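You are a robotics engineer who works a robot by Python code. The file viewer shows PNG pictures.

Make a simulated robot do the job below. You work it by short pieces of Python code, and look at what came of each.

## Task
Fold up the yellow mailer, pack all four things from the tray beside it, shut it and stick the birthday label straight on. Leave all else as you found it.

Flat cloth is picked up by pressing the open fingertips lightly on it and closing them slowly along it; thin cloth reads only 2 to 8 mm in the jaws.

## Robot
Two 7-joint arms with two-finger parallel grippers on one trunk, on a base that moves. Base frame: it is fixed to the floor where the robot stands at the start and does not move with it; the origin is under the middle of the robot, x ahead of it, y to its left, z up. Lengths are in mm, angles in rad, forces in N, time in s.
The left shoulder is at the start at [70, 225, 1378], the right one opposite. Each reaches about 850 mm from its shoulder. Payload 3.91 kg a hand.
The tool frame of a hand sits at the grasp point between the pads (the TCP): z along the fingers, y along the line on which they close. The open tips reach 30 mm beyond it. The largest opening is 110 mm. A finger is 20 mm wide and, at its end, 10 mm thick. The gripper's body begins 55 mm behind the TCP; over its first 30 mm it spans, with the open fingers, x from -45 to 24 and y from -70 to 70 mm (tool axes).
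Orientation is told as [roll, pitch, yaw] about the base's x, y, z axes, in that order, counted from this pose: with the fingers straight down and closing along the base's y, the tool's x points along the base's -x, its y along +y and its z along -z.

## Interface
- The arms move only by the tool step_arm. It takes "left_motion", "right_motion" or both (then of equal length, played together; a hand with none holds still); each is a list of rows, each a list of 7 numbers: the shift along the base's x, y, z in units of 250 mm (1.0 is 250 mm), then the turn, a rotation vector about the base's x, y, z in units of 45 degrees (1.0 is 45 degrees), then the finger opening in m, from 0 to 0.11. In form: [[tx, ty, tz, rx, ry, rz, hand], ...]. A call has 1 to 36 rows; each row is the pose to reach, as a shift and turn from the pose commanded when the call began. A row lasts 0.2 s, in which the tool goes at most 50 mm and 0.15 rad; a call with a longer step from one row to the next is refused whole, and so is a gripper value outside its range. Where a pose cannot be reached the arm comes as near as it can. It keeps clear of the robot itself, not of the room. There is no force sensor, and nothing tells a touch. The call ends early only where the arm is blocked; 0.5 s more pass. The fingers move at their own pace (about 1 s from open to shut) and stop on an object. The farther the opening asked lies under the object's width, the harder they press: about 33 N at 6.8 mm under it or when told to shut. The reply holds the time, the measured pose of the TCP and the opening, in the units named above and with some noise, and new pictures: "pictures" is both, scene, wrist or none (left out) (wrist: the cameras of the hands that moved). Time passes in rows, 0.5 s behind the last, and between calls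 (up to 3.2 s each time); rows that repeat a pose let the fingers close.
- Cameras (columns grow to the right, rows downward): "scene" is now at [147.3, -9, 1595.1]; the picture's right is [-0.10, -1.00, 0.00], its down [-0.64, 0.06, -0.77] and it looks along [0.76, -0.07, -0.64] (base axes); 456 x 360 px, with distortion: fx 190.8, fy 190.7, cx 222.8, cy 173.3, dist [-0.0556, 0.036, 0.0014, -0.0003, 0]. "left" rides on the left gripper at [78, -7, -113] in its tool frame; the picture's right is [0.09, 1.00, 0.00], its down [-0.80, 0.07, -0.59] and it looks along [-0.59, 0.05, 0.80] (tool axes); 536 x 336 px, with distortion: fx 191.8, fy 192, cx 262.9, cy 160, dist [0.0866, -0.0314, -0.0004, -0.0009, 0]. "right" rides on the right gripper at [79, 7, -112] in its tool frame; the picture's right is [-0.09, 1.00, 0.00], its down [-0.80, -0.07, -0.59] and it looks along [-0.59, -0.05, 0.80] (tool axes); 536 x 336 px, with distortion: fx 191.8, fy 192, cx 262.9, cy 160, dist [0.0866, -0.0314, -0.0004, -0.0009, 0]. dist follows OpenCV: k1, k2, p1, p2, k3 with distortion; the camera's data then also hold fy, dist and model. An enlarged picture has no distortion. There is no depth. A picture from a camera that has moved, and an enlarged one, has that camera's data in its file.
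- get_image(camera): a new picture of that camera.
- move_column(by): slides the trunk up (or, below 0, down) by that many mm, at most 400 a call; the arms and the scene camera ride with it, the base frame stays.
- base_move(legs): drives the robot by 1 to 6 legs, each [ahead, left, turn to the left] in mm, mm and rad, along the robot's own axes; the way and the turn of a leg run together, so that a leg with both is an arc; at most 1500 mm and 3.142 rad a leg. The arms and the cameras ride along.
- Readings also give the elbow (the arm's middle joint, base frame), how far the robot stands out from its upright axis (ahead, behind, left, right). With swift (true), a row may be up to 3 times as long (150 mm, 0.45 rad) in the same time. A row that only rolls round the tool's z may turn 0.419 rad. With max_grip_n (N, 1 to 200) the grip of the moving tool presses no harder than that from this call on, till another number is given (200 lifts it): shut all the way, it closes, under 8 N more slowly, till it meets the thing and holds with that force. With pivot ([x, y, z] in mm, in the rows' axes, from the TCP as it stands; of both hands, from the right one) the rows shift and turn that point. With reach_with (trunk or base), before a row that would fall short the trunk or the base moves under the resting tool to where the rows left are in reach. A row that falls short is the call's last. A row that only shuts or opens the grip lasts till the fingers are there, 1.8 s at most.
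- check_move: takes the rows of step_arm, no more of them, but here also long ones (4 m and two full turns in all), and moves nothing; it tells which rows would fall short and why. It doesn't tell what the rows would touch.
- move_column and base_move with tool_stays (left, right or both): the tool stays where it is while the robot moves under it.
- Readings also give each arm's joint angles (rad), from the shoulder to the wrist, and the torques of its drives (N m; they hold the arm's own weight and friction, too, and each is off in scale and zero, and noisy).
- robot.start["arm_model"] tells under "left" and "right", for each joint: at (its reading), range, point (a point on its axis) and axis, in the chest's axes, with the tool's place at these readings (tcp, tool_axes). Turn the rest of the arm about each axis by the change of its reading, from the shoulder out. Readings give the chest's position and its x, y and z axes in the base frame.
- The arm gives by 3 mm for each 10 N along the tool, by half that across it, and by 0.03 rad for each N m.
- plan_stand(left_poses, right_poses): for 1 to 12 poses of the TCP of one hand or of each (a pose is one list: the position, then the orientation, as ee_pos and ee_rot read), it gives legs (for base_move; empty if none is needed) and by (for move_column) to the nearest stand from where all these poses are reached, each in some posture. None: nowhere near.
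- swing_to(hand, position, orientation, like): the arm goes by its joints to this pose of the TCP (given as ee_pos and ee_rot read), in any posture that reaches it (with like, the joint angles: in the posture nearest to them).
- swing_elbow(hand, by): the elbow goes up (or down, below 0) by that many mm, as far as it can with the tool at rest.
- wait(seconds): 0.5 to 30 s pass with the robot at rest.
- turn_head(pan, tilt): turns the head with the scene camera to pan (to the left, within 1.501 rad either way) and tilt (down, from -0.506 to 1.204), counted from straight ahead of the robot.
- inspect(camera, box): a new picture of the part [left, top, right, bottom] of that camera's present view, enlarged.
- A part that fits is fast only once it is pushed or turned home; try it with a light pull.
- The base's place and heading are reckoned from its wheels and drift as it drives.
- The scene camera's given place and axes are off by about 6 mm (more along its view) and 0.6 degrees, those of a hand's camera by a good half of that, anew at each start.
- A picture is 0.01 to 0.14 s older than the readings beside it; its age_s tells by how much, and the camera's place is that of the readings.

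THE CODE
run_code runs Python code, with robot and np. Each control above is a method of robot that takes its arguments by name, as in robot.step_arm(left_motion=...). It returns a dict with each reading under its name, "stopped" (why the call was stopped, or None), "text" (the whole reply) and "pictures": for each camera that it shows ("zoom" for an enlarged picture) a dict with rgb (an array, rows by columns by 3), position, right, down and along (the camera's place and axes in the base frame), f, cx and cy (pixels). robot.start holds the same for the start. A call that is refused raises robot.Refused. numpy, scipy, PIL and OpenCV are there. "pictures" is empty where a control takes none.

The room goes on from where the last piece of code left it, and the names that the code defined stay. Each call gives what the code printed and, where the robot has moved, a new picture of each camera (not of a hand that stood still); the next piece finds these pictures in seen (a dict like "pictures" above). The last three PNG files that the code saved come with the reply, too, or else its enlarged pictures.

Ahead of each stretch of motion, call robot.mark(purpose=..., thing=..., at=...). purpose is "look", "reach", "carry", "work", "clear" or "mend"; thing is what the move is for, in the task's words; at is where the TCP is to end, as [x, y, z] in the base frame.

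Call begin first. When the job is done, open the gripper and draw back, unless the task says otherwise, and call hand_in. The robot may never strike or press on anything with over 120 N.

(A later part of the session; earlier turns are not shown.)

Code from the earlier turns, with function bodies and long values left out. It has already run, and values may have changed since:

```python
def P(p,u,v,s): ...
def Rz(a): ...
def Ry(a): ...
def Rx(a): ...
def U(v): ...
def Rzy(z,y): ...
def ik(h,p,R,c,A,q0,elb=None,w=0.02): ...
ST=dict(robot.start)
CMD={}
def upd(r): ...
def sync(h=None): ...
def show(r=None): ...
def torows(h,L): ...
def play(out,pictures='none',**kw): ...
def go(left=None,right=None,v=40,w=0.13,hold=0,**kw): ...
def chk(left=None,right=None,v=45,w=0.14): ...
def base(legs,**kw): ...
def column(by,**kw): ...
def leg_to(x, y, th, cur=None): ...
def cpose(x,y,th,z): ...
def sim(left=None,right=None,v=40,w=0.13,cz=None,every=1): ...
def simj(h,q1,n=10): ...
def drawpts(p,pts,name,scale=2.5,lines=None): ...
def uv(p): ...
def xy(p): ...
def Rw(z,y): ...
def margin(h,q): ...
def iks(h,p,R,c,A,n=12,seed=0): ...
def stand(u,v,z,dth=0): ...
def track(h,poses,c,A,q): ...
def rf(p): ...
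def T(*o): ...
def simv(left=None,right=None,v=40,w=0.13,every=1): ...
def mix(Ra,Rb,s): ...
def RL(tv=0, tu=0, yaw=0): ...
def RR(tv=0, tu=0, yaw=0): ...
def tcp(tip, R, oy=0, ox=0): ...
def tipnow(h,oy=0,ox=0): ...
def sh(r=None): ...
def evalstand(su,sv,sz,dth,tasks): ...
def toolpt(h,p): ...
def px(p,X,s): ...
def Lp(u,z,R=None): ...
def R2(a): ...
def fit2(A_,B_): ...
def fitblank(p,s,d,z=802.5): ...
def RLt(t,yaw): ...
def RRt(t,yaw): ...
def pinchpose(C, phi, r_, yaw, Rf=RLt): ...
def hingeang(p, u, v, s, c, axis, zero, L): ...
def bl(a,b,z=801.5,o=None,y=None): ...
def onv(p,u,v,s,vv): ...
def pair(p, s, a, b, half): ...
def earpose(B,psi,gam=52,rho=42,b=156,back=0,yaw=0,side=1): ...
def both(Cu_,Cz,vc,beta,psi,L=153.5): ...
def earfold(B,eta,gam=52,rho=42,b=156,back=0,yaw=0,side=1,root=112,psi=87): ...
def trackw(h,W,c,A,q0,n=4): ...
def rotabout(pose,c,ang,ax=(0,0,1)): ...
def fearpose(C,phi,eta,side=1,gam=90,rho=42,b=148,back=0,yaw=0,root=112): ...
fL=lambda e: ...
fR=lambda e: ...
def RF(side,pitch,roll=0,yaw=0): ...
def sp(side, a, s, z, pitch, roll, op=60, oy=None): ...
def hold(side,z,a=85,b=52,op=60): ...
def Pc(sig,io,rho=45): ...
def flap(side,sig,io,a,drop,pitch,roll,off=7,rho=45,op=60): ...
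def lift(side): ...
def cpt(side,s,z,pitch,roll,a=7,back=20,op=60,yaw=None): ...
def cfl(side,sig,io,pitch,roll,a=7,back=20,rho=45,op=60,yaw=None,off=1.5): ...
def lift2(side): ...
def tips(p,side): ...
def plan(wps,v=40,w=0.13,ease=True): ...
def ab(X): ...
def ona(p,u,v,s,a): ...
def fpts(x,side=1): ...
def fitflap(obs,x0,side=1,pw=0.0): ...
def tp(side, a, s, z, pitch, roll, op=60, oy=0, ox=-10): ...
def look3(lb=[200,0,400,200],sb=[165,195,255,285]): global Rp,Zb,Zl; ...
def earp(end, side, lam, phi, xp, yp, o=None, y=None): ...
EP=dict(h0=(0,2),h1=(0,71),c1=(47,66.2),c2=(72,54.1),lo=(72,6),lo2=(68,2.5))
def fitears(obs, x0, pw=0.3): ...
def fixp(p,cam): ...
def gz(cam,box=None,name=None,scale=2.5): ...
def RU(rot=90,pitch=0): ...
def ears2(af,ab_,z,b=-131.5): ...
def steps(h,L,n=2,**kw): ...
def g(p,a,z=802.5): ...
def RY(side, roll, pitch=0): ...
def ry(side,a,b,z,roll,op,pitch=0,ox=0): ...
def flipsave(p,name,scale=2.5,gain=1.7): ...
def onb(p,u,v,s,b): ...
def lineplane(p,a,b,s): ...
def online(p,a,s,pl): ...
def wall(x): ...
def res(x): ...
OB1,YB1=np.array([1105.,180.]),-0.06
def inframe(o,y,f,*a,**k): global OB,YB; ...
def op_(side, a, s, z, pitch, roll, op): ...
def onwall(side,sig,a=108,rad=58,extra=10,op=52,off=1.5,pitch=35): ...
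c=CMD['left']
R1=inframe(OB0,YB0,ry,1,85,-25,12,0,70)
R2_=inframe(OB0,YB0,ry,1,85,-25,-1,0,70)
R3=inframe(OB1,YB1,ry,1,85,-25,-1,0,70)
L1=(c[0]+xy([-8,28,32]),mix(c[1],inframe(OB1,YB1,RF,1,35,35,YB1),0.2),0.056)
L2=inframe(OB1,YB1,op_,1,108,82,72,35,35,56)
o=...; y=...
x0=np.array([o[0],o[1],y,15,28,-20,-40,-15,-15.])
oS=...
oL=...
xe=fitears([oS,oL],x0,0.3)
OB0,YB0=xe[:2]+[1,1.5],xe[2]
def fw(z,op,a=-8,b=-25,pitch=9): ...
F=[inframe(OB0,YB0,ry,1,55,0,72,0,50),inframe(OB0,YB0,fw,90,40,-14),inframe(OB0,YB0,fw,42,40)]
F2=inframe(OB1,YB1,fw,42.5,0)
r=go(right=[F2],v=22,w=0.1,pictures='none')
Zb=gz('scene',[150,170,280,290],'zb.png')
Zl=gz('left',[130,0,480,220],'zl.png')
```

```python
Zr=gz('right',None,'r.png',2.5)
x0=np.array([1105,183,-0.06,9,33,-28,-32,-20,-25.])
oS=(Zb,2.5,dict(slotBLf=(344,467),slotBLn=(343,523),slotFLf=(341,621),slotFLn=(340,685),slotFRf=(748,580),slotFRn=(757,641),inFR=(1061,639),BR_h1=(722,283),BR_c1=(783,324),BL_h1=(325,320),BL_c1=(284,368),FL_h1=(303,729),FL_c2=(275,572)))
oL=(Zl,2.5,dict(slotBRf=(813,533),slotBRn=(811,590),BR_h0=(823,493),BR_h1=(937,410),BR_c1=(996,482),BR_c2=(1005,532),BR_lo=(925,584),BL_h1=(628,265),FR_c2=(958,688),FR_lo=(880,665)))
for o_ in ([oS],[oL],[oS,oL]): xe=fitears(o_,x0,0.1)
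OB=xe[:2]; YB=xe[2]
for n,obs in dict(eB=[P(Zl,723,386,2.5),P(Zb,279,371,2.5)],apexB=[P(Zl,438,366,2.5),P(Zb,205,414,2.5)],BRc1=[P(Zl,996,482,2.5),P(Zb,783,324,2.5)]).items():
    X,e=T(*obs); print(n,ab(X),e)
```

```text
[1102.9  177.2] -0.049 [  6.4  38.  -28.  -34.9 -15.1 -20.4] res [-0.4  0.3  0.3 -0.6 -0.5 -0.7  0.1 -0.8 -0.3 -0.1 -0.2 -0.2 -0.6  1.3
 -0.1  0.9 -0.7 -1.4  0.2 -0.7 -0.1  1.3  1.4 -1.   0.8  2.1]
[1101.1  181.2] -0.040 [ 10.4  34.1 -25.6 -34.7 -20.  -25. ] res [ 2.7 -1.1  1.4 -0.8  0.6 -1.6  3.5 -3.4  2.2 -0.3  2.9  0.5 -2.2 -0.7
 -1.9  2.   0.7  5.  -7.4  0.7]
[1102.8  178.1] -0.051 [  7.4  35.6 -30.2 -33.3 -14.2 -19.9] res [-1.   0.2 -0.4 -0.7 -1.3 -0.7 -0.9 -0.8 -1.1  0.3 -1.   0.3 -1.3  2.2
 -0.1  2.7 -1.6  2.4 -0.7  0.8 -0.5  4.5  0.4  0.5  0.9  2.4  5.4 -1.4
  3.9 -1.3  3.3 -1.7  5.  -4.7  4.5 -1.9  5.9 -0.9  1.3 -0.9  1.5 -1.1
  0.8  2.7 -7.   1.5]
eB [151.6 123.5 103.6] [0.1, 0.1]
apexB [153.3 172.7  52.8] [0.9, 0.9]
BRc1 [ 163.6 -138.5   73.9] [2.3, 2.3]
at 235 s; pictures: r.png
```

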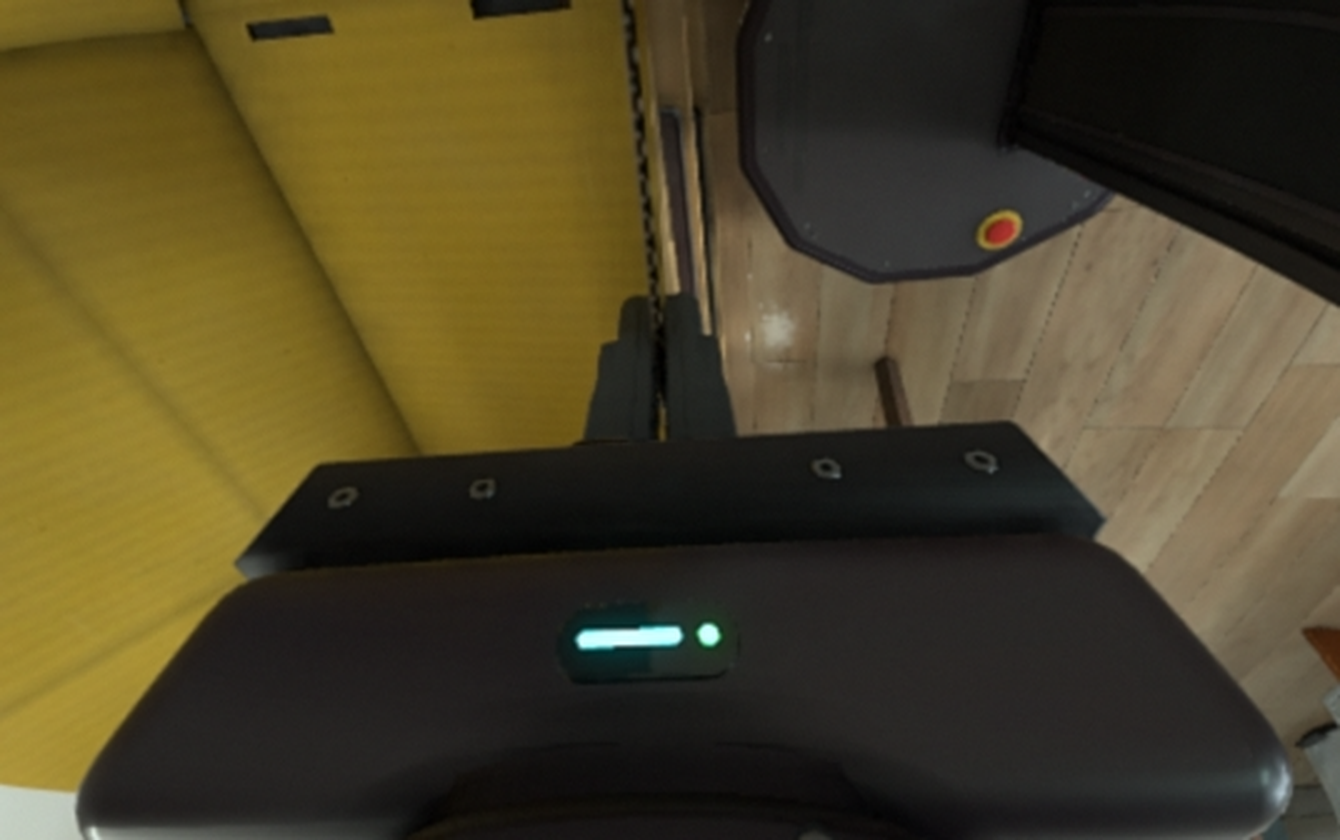

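```python
OB=np.array([1103.,179.]); YB=-0.05
def ears3(af,ab_,zf,zb,b=-137,side=1):
    p=-np.degrees(np.arctan2(zf-zb,ab_-af)); return ry(side,(af+ab_)/2,b,(zf+zb)/2+0.3,0,np.hypot(ab_-af,zf-zb)-10,pitch=p)
def push(side,sig,r,op,gap=0,a=108,d=15,pitch=35):
    g_=np.radians(sig); K=np.array([0.5+74*np.cos(g_)+1.5*np.sin(g_),74*np.sin(g_)-1.5*np.cos(g_)]); rr=np.radians(r)
    dr=np.array([np.sin(rr),np.cos(rr)]) if r<90-sig else np.array([np.cos(g_),np.sin(g_)])
    q=K-d*dr+gap*np.array([np.cos(rr),-np.sin(rr)]); return op_(side,a,q[0],q[1],pitch,r,op)
c=CMD['right']; cl=CMD['left']
Rw_=[(c[0]+[0,0,1.],c[1],0.035),fw(92,35,-12),ry(1,60,-105,95,0,110),ears3(33,153,86,86)]
Lw=[(cl[0],cl[1],0.056),(cl[0],cl[1],0.056),push(1,37,35,96,gap=12,d=-10),push(1,37,35,96,gap=7)]
robot.mark(purpose='reach',thing='right ears of the yellow mailer',at=list(Rw_[-1][0]))
r=steps('right',Rw_[:1],n=1,pictures='none')
r=go(right=Rw_[1:],left=Lw[1:],v=35,pictures='none'); sh(r)
Zb=gz('scene',[150,170,280,290],'zb.png'); Zr=gz('right',[120,0,420,220],'r.png'); Zl=gz('left',[130,0,480,220],'zl.png')
```

```text
l tcp [1209.1  315.5  885.5] tip [1225.5  299.2  866.4] open 97.4 err [-0.1 -6.   5.1] rot err [-60.8  -5.5 -13.2] elb [1030.7  639.2 1270.7]
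   q [0.883, 1.035, -2.138, 1.845, 0.429, -0.201, -1.229] tau [3.28, 6.77, 1.25, -0.13, -1.45, -2.82, -0.3]
r tcp [1189.    40.2  915.4] tip [1189.    40.1  885.4] open 109.9 err [-0.1  2.6 -1.9] rot err [-1.2 -2.9 -1.8] elb [1143.2 -224.8 1293.7]
   q [1.203, 0.648, -1.873, 1.868, -1.138, -0.435, 1.229] tau [14.49, 0.77, 5.72, 2.49, -0.05, 0.23, -0.09]
t 238.7 chest [ 841.7  165.6 1387.4] out [438.0, 265.0, 551.0, 462.0]
at 239 s; pictures: scene, right, left, zb.png, r.png, zl.png
```

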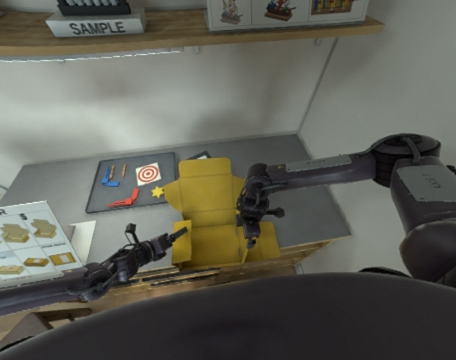

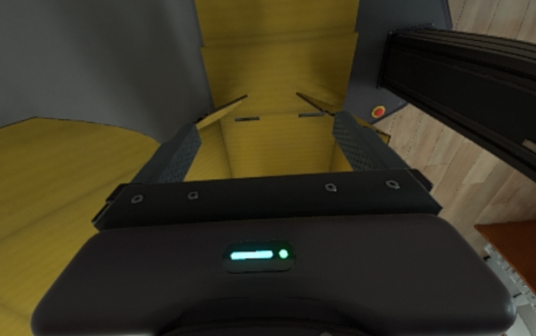

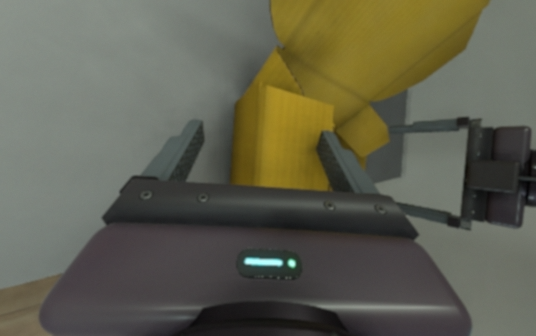

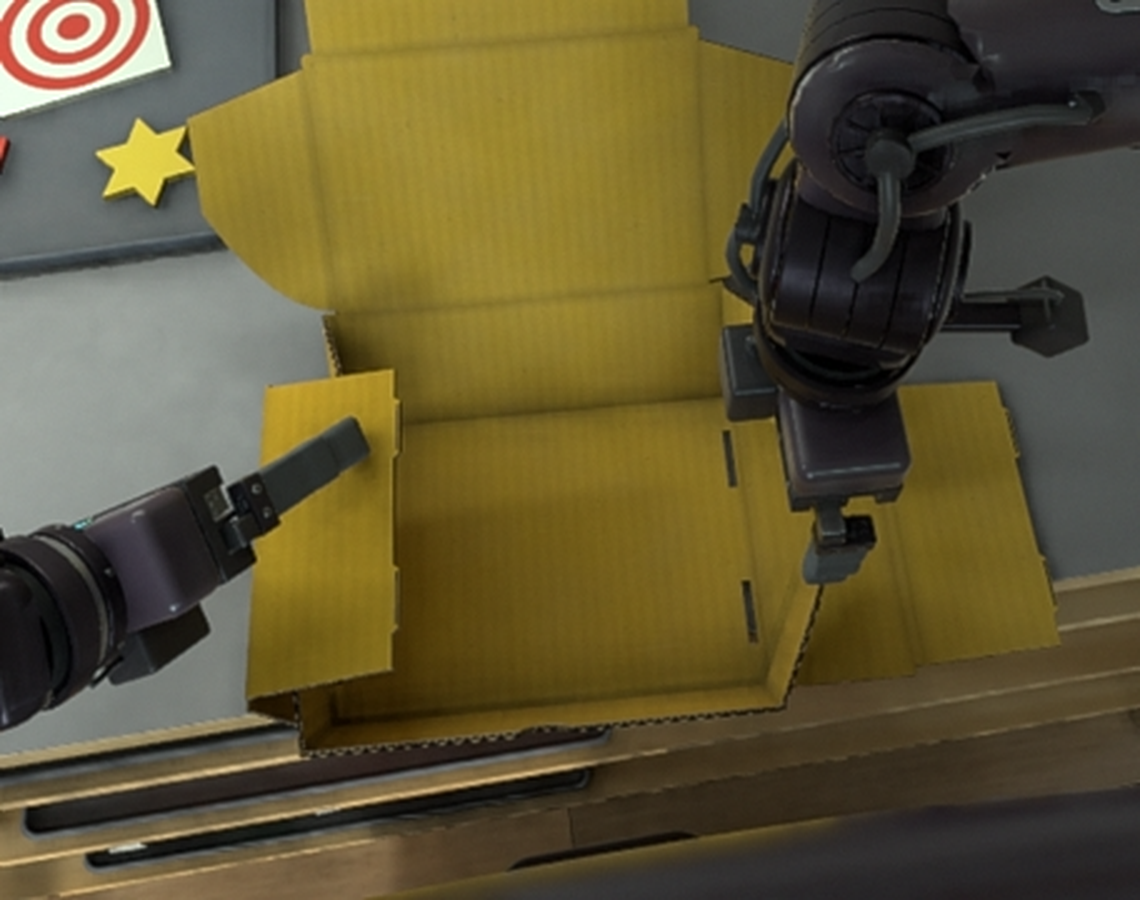

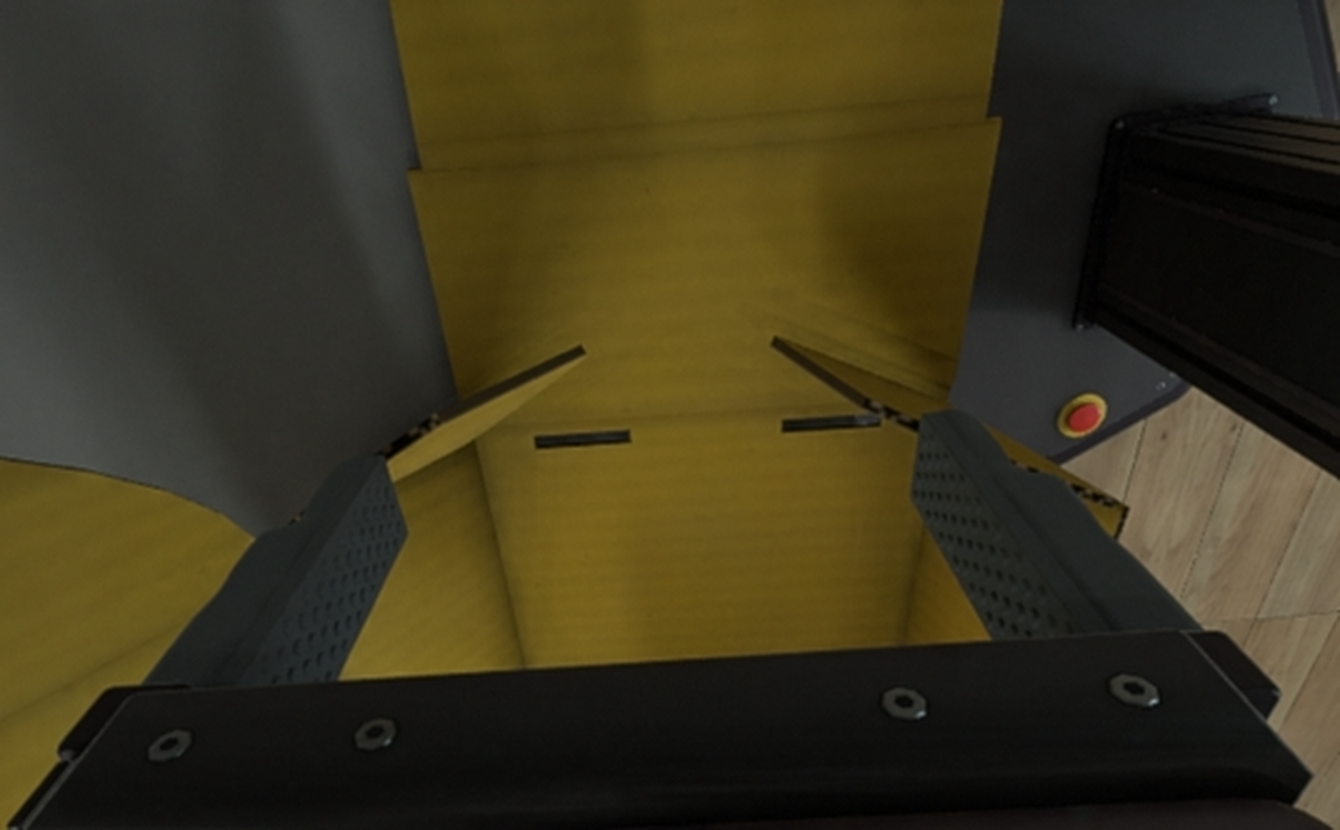

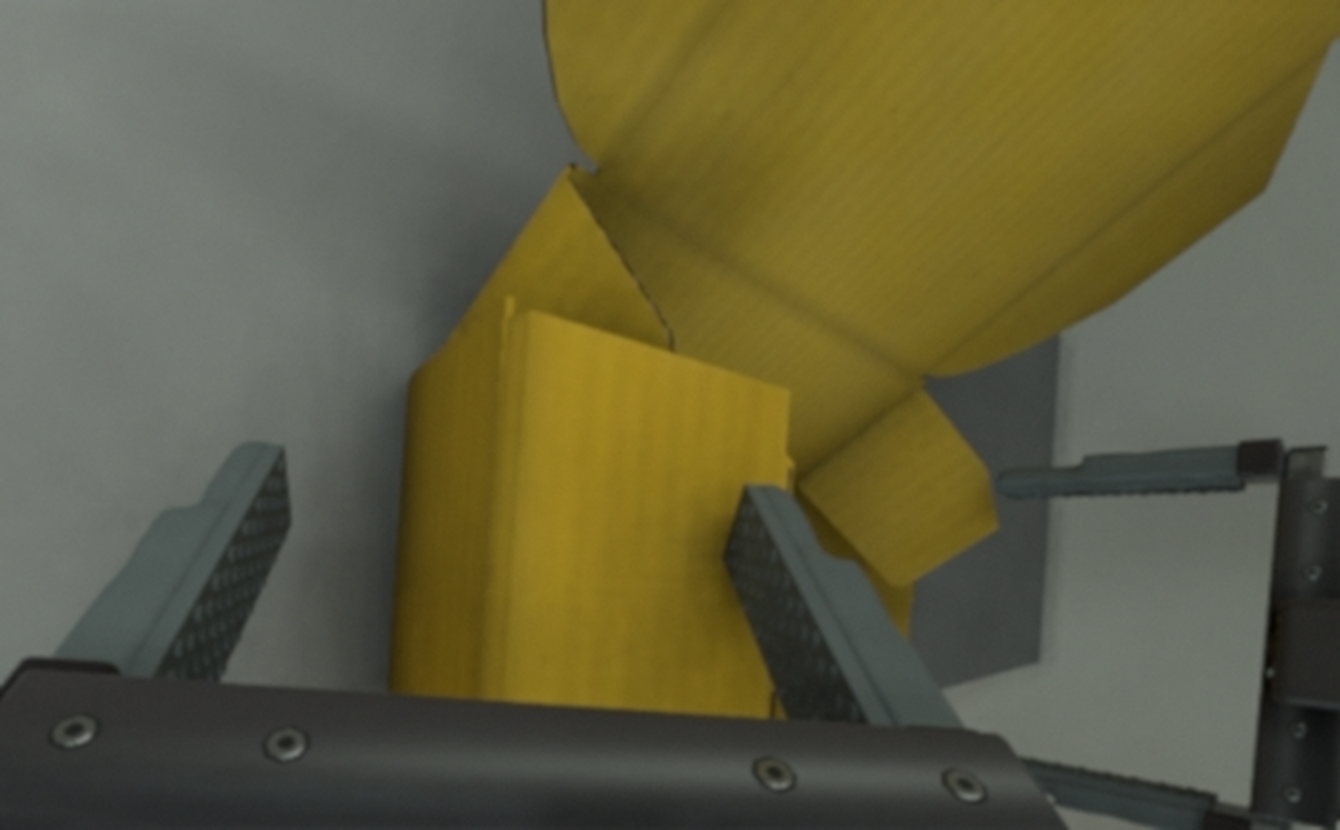

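```python
np.set_printoptions(precision=3,suppress=True)
x=fitflap([(Zl,2.5,dict(baseB=(411,380),spB=(510,297),spBi=(530,311),eB=(790,390),slotBRf=(813,533))),(Zb,2.5,dict(eB=(393,370),eF=(391,669),spBi=(270,386),spFi=(250,697),slotBRf=(727,431),slotBRn=(733,487),slotFRf=(746,581),slotFRn=(755,641),inFR=(1059,642)))][1:]+[(Zl,2.5,dict(baseB=(411,380),spB=(510,297),spBi=(530,311),eB=(790,390)))],np.array([1103,179,-0.05,65,160.]))
np.set_printoptions(precision=1,suppress=True)
for n,obs in dict(eB=[P(Zl,790,390,2.5),P(Zb,393,370,2.5)],apexB=[P(Zl,530,311,2.5),P(Zb,270,386,2.5)],BRc2=[P(Zl,998,528,2.5),P(Zr,440,418,2.5)],FRh1=[P(Zb,783,708,2.5),P(Zr,1127,510,2.5)]).items():
    X,e=T(*obs); print(n,ab(X),e)
print('left inner',ab(tipnow('left',48.7,-10)),'outer',ab(tipnow('left',-48.7,-10)),'right',ab(tipnow('right',60)),ab(tipnow('right',-60)))
oR=(Zr,2.5,dict(slotBRf=(535,442),slotBRn=(630,436),slotFRf=(782,426),slotFRn=(880,421),BR_c2=(440,418),BR_lo=(584,350),FR_c2=(868,405),FR_lo=(774,342),FR_h1=(1127,510)))
xe=fitears([oR],np.array([1103,179,-0.05,11,35,-28,-34,0,0.]),0.3)
```

```text
[1103.02   177.094   -0.058   70.634  163.527] res [ 1.7 -0.4  1.  -0.4 -0.6  4.4 -0.2 -3.5 -0.1  0.1  0.5 -0.6 -0.  -0.6
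 -0.2 -0.  -0.   1.3 -0.7 -1.  -3.2 -0.8  0.2  3.   1.1 -0.9  0.  -0.
 -0. ]
eB [148.9  64.4  95.6] [0.5, 0.5]
apexB [153.9 130.9  75.9] [0.7, 0.7]
BRc2 [ 135.3 -148.    79.5] [0.9, 0.9]
FRh1 [ -20.6 -110.4   75.3] [1.9, 1.9]
left inner [107.4  84.6  91.1] outer [108.9 160.8  30.6] right [  32.9 -134.3   84.2] [ 152.9 -134.5   84.6]
[1102.5  183.8] -0.068 [ 16.6  36.5 -26.5 -33.4   0.    0. ] res [ 0.5  0.2 -0.1  0.1  0.2  0.  -0.9 -0.9 -0.1  0.1  0.1 -0.1  0.1  0.1
  1.   0.4 -0.9 -0.8]
at 239 s; pictures: none, as the robot has not moved
```

```python
pL=push(1,74,36,58)
robot.mark(purpose='work',thing='left side flap of the yellow mailer',at=list(pL[0]))
r=steps('left',[pL],n=4,pictures='none'); sh(r)
E=[ears3(33,153,77,77,-140),ears3(33,141,76,75,-140),ears3(33,129,73.5,71.5,-140),ears3(38,120,70.5,67,-140),ears3(44,112,67,62.5,-140)]
robot.mark(purpose='work',thing='front and back walls of the yellow mailer (stand them up by their ears)',at=list(E[-1][0]))
r=steps('right',E,pictures='none'); sh(r)
Zb=gz('scene',[150,170,280,290],'zb.png'); Zr=gz('right',[120,0,420,220],'r.png'); Zl=gz('left',[130,0,480,220],'zl.png')
```

```text
l tcp [1208.   298.4  896.2] tip [1224.3  282.5  876.7] open 58.8 err [-0.  -0.  -2.7] rot err [-23.3   0.8  -9.1] elb [1030.9  640.4 1273.4]
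   q [0.894, 1.025, -2.122, 1.906, 0.4, -0.284, -1.243] tau [5.79, 2.66, 4.81, 5.93, 0.53, 0.1, 0.0]
r tcp [1189.4   40.8  916.9] tip [1189.5   40.7  886.9] open 109.9 err [ 0.4  3.3 -0.4] rot err [-2.2 -2.9 -1.8] elb [1143.2 -224.8 1293.7]
   q [1.203, 0.649, -1.873, 1.873, -1.14, -0.436, 1.23] tau [14.63, 2.27, 5.69, 2.95, 0.12, 0.15, -0.09]
t 240.1 chest [ 845.3  167.6 1387.1] out [438.0, 265.0, 550.0, 462.0]
l tcp [1205.5  298.7  896. ] tip [1221.7  282.9  876.3] open 58.5 err [-2.6  0.2 -2.9] rot err [-16.8   6.3  -9.9] elb [1034.1  637.1 1271.7]
   q [0.894, 1.023, -2.122, 1.902, 0.393, -0.286, -1.241] tau [7.74, 2.16, 6.32, 6.49, 1.05, 0.42, 0.15]
r tcp [1173.8   39.7  900.8] tip [1172.1   39.5  870.8] open 57.1 err [-2.1  4.5  4.8] rot err [-9.5 -9.6 -5.8] elb [1144.4 -218.9 1281.6]
   q [1.164, 0.635, -1.878, 1.826, -1.131, -0.401, 1.208] tau [10.75, 1.71, 3.95, 1.05, 1.21, 0.21, -0.19]
t 242.3 chest [ 841.8  167.  1388.9] out [437.0, 265.0, 550.0, 459.0]
at 242 s; pictures: scene, right, left, zb.png, r.png, zl.png
```

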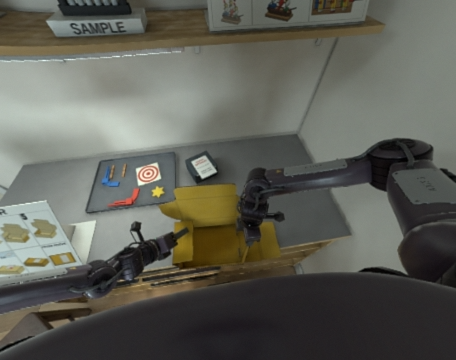

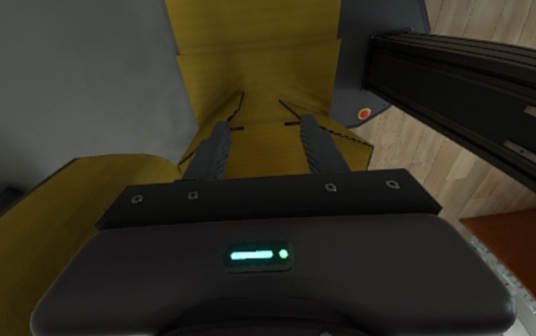

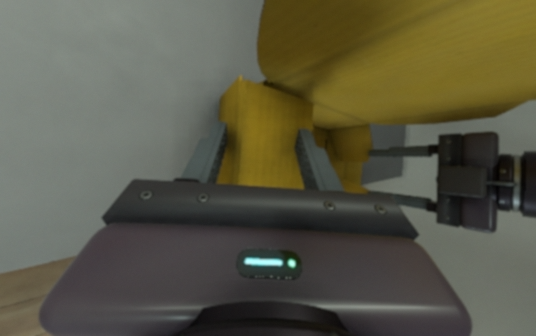

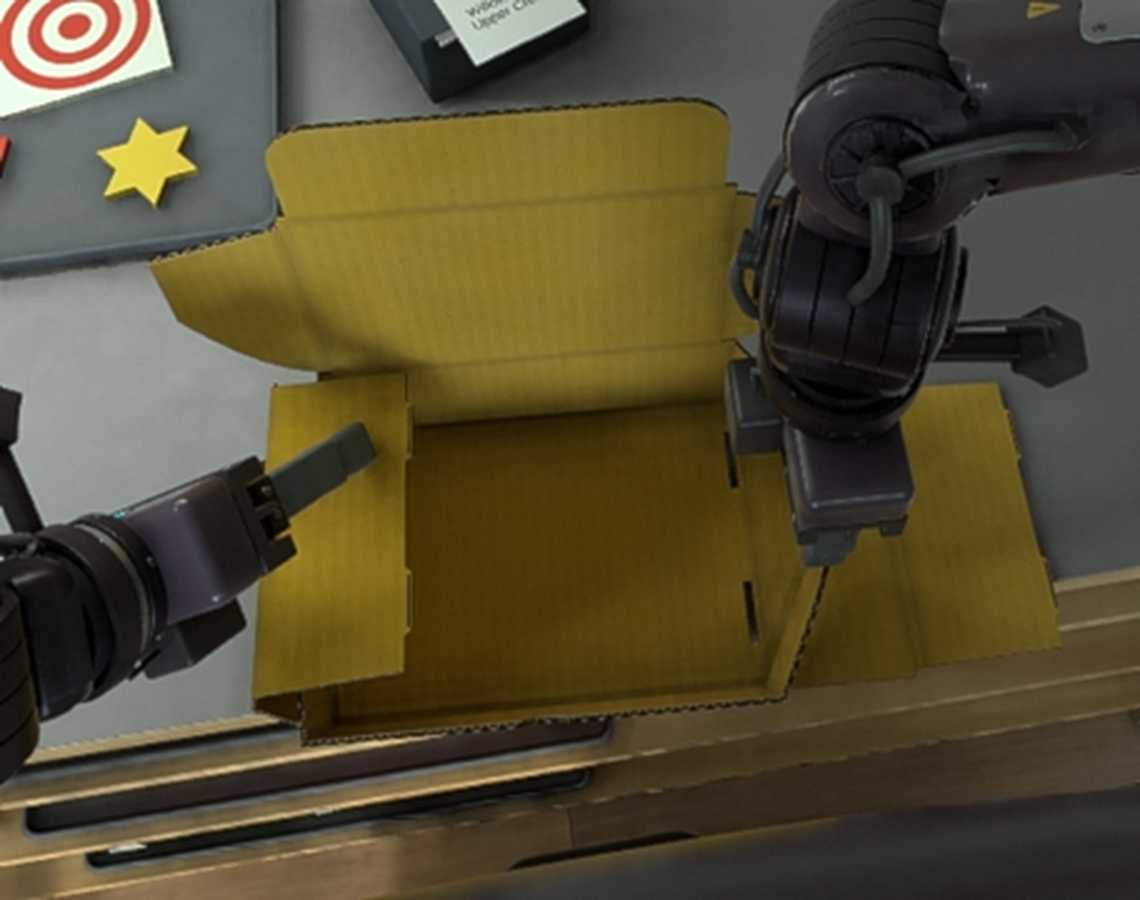

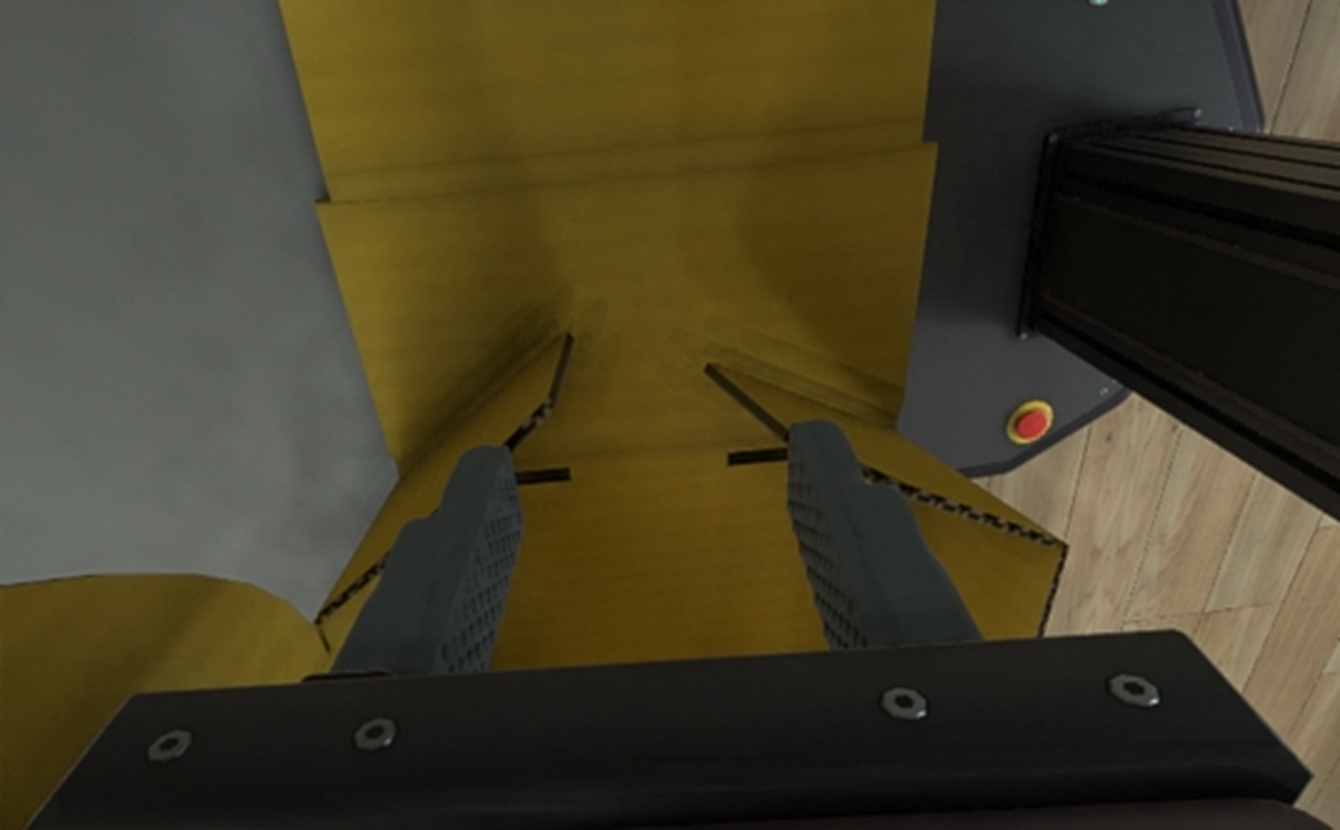

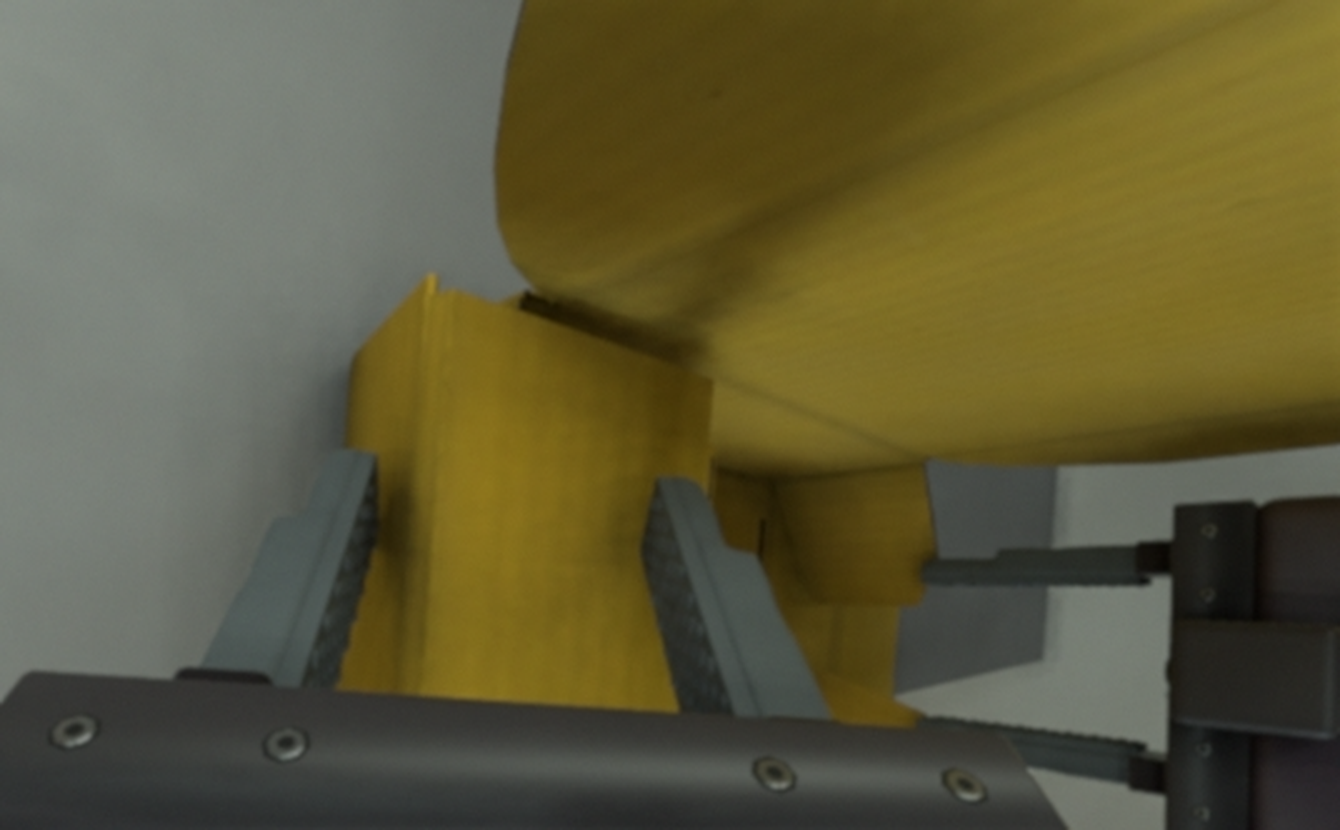

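```python
oR=(Zr,2.5,dict(slotBRn=(569,473),slotFRf=(728,459),BR_c2=(550,405),BR_lo=(569,335),BR_h1=(320,618),BR_h0=(398,472),FR_lo=(708,366),FR_h1=(1064,547),FR_h0=(900,428)))
xe=fitears([oR],np.array([1103,183,-0.06,11,3,-28,-34,0,0.]),0.2)
print('right tips',ab(tipnow('right',33.5)),ab(tipnow('right',-33.5)))
o=xe[:2]
for k in ('c1','c2'): print(k,ab(earp(-1,-1,xe[3],xe[5],*EP[k],o,xe[2])),ab(earp(1,-1,xe[4],xe[6],*EP[k],o,xe[2])))
print('left inner',ab(tipnow('left',29,-10)),'outer',ab(tipnow('left',-29,-10)))
```

```text
[1102.7  182.7] -0.071 [ 13.2   3.7 -27.1 -34.8   0.    0. ] res [-0.4 -0.9 -0.4 -1.   0.1 -0.5  0.3  0.2 -0.3 -1.1  0.4  2.3  0.5  0.2
 -0.6 -1.4  0.5  1.9]
right tips [  42.6 -135.6   71.7] [ 109.5 -136.    68. ]
c1 [  22.4 -128.7   74.3] [ 118.3 -136.1   68.9]
c2 [  46.5 -140.6   67.6] [  96.8 -149.9   58.1]
left inner [105.   83.2  88.2] outer [105.2 129.5  53.3]
at 242 s; pictures: none, as the robot has not moved
```

```python
E=[ears3(48,112,64.5,63.5,-140),ears3(55,111,60.5,64,-140)]
r=steps('right',E,pictures='none'); sh(r)
Zb=gz('scene',[150,170,280,290],'zb.png'); Zr=gz('right',[120,0,420,220],'r.png')
```

```text
l tcp [1207.2  298.4  895.1] tip [1223.4  282.5  875.5] open 58.5 err [-0.8 -0.1 -3.8] rot err [-18.6   3.6 -12.3] elb [1034.1  637.1 1271.7]
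   q [0.895, 1.025, -2.122, 1.904, 0.393, -0.286, -1.241] tau [7.1, 2.72, 6.22, 6.49, 1.23, 0.37, 0.11]
r tcp [1177.3   38.8  896.4] tip [1179.4   38.4  866.5] open 45.1 err [0.3 3.6 2.9] rot err [-7.3 -6.2 -3.8] elb [1135.9 -224.4 1280.8]
   q [1.148, 0.658, -1.908, 1.887, -1.063, -0.564, 1.213] tau [11.11, 0.71, 3.12, 2.62, 0.73, 0.43, -0.08]
t 243.6 chest [ 842.4  166.9 1386.9] out [418.0, 265.0, 550.0, 465.0]
at 244 s; pictures: scene, right, zb.png, r.png
```

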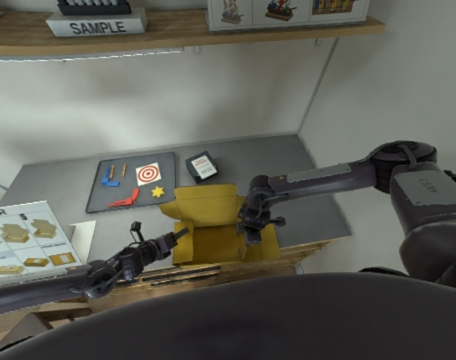

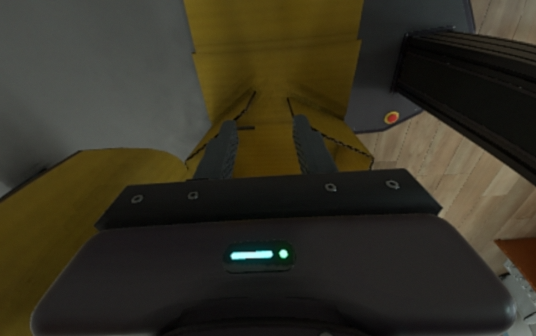

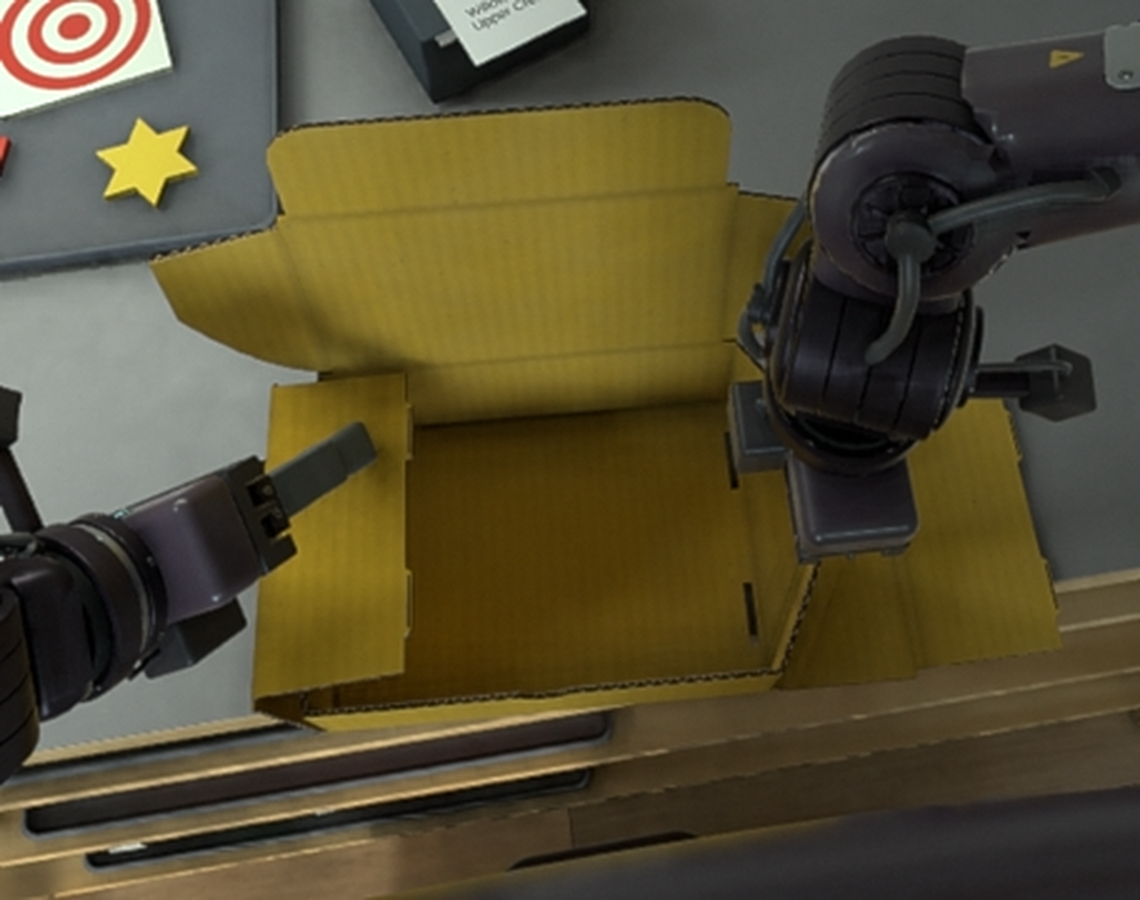

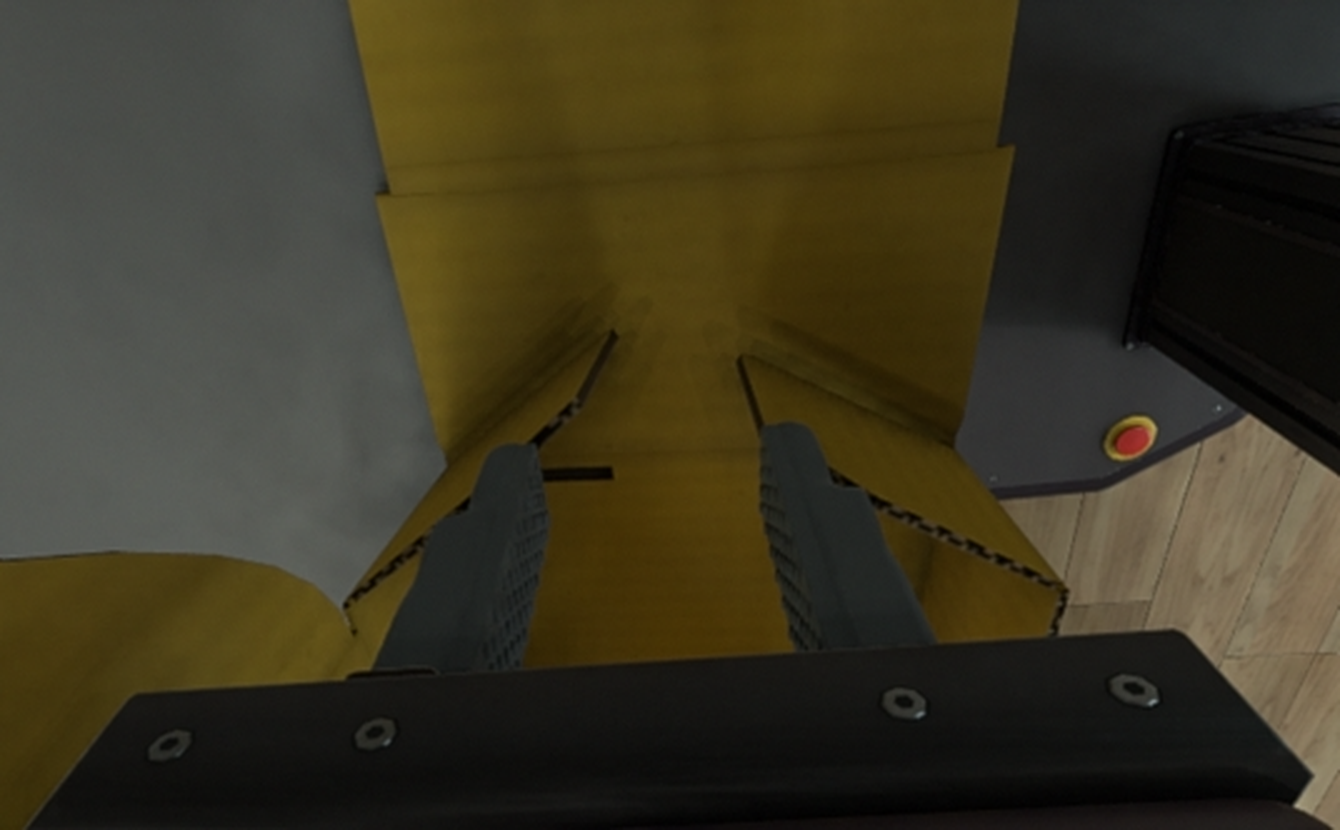

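```python
OB=np.array([1103.,180.5]); YB=-0.052
Q=[push(1,83,28,55),push(1,90,21,52),tp(1,108,-44.5,66,35,14,48),tp(1,108,-40.3,55,35,8,43),tp(1,108,-33.5,45.5,35,3,36),tp(1,108,-24.3,38.7,35,-1,27),tp(1,108,-15,35,35,-4,19),tp(1,108,-4.5,34,35,-6,9)]
robot.mark(purpose='work',thing='left inner wall of the yellow mailer',at=list(Q[-1][0]))
r=steps('left',Q,pictures='none',max_grip_n=20); sh(r)
print('left inner',ab(tipnow('left',ST['left_opening']/2,-10)))
Zb=gz('scene',[150,170,280,290],'zb.png'); Zr=gz('right',[120,0,420,220],'r.png'); Zl=gz('left',[130,0,480,220],'zl.png')
```

```text
l tcp [1204.5  285.8  863.2] tip [1221.4  286.3  838.4] open 12.1 err [-3.   1.8 -2.4] rot err [-38.4  16.7 -14. ] elb [1089.2  576.  1230.5]
   q [0.892, 0.707, -2.061, 1.869, 0.082, -1.127, -1.377] tau [8.99, -1.13, 6.51, 6.82, 0.87, -0.2, 0.05]
r tcp [1176.3   39.3  894.9] tip [1178.4   39.   865. ] open 45.7 err [-0.7  4.1  1.4] rot err [-5.4 -7.3 -4.8] elb [1135.9 -224.4 1280.8]
   q [1.147, 0.658, -1.909, 1.885, -1.058, -0.567, 1.21] tau [11.55, 0.92, 3.94, 2.71, 0.53, 0.64, -0.09]
t 248.2 chest [ 842.5  167.3 1387.2] out [418.0, 265.0, 483.0, 465.0]
left inner [104.4 106.3  31.4]
at 250 s; pictures: scene, left, zb.png, r.png, zl.png
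```

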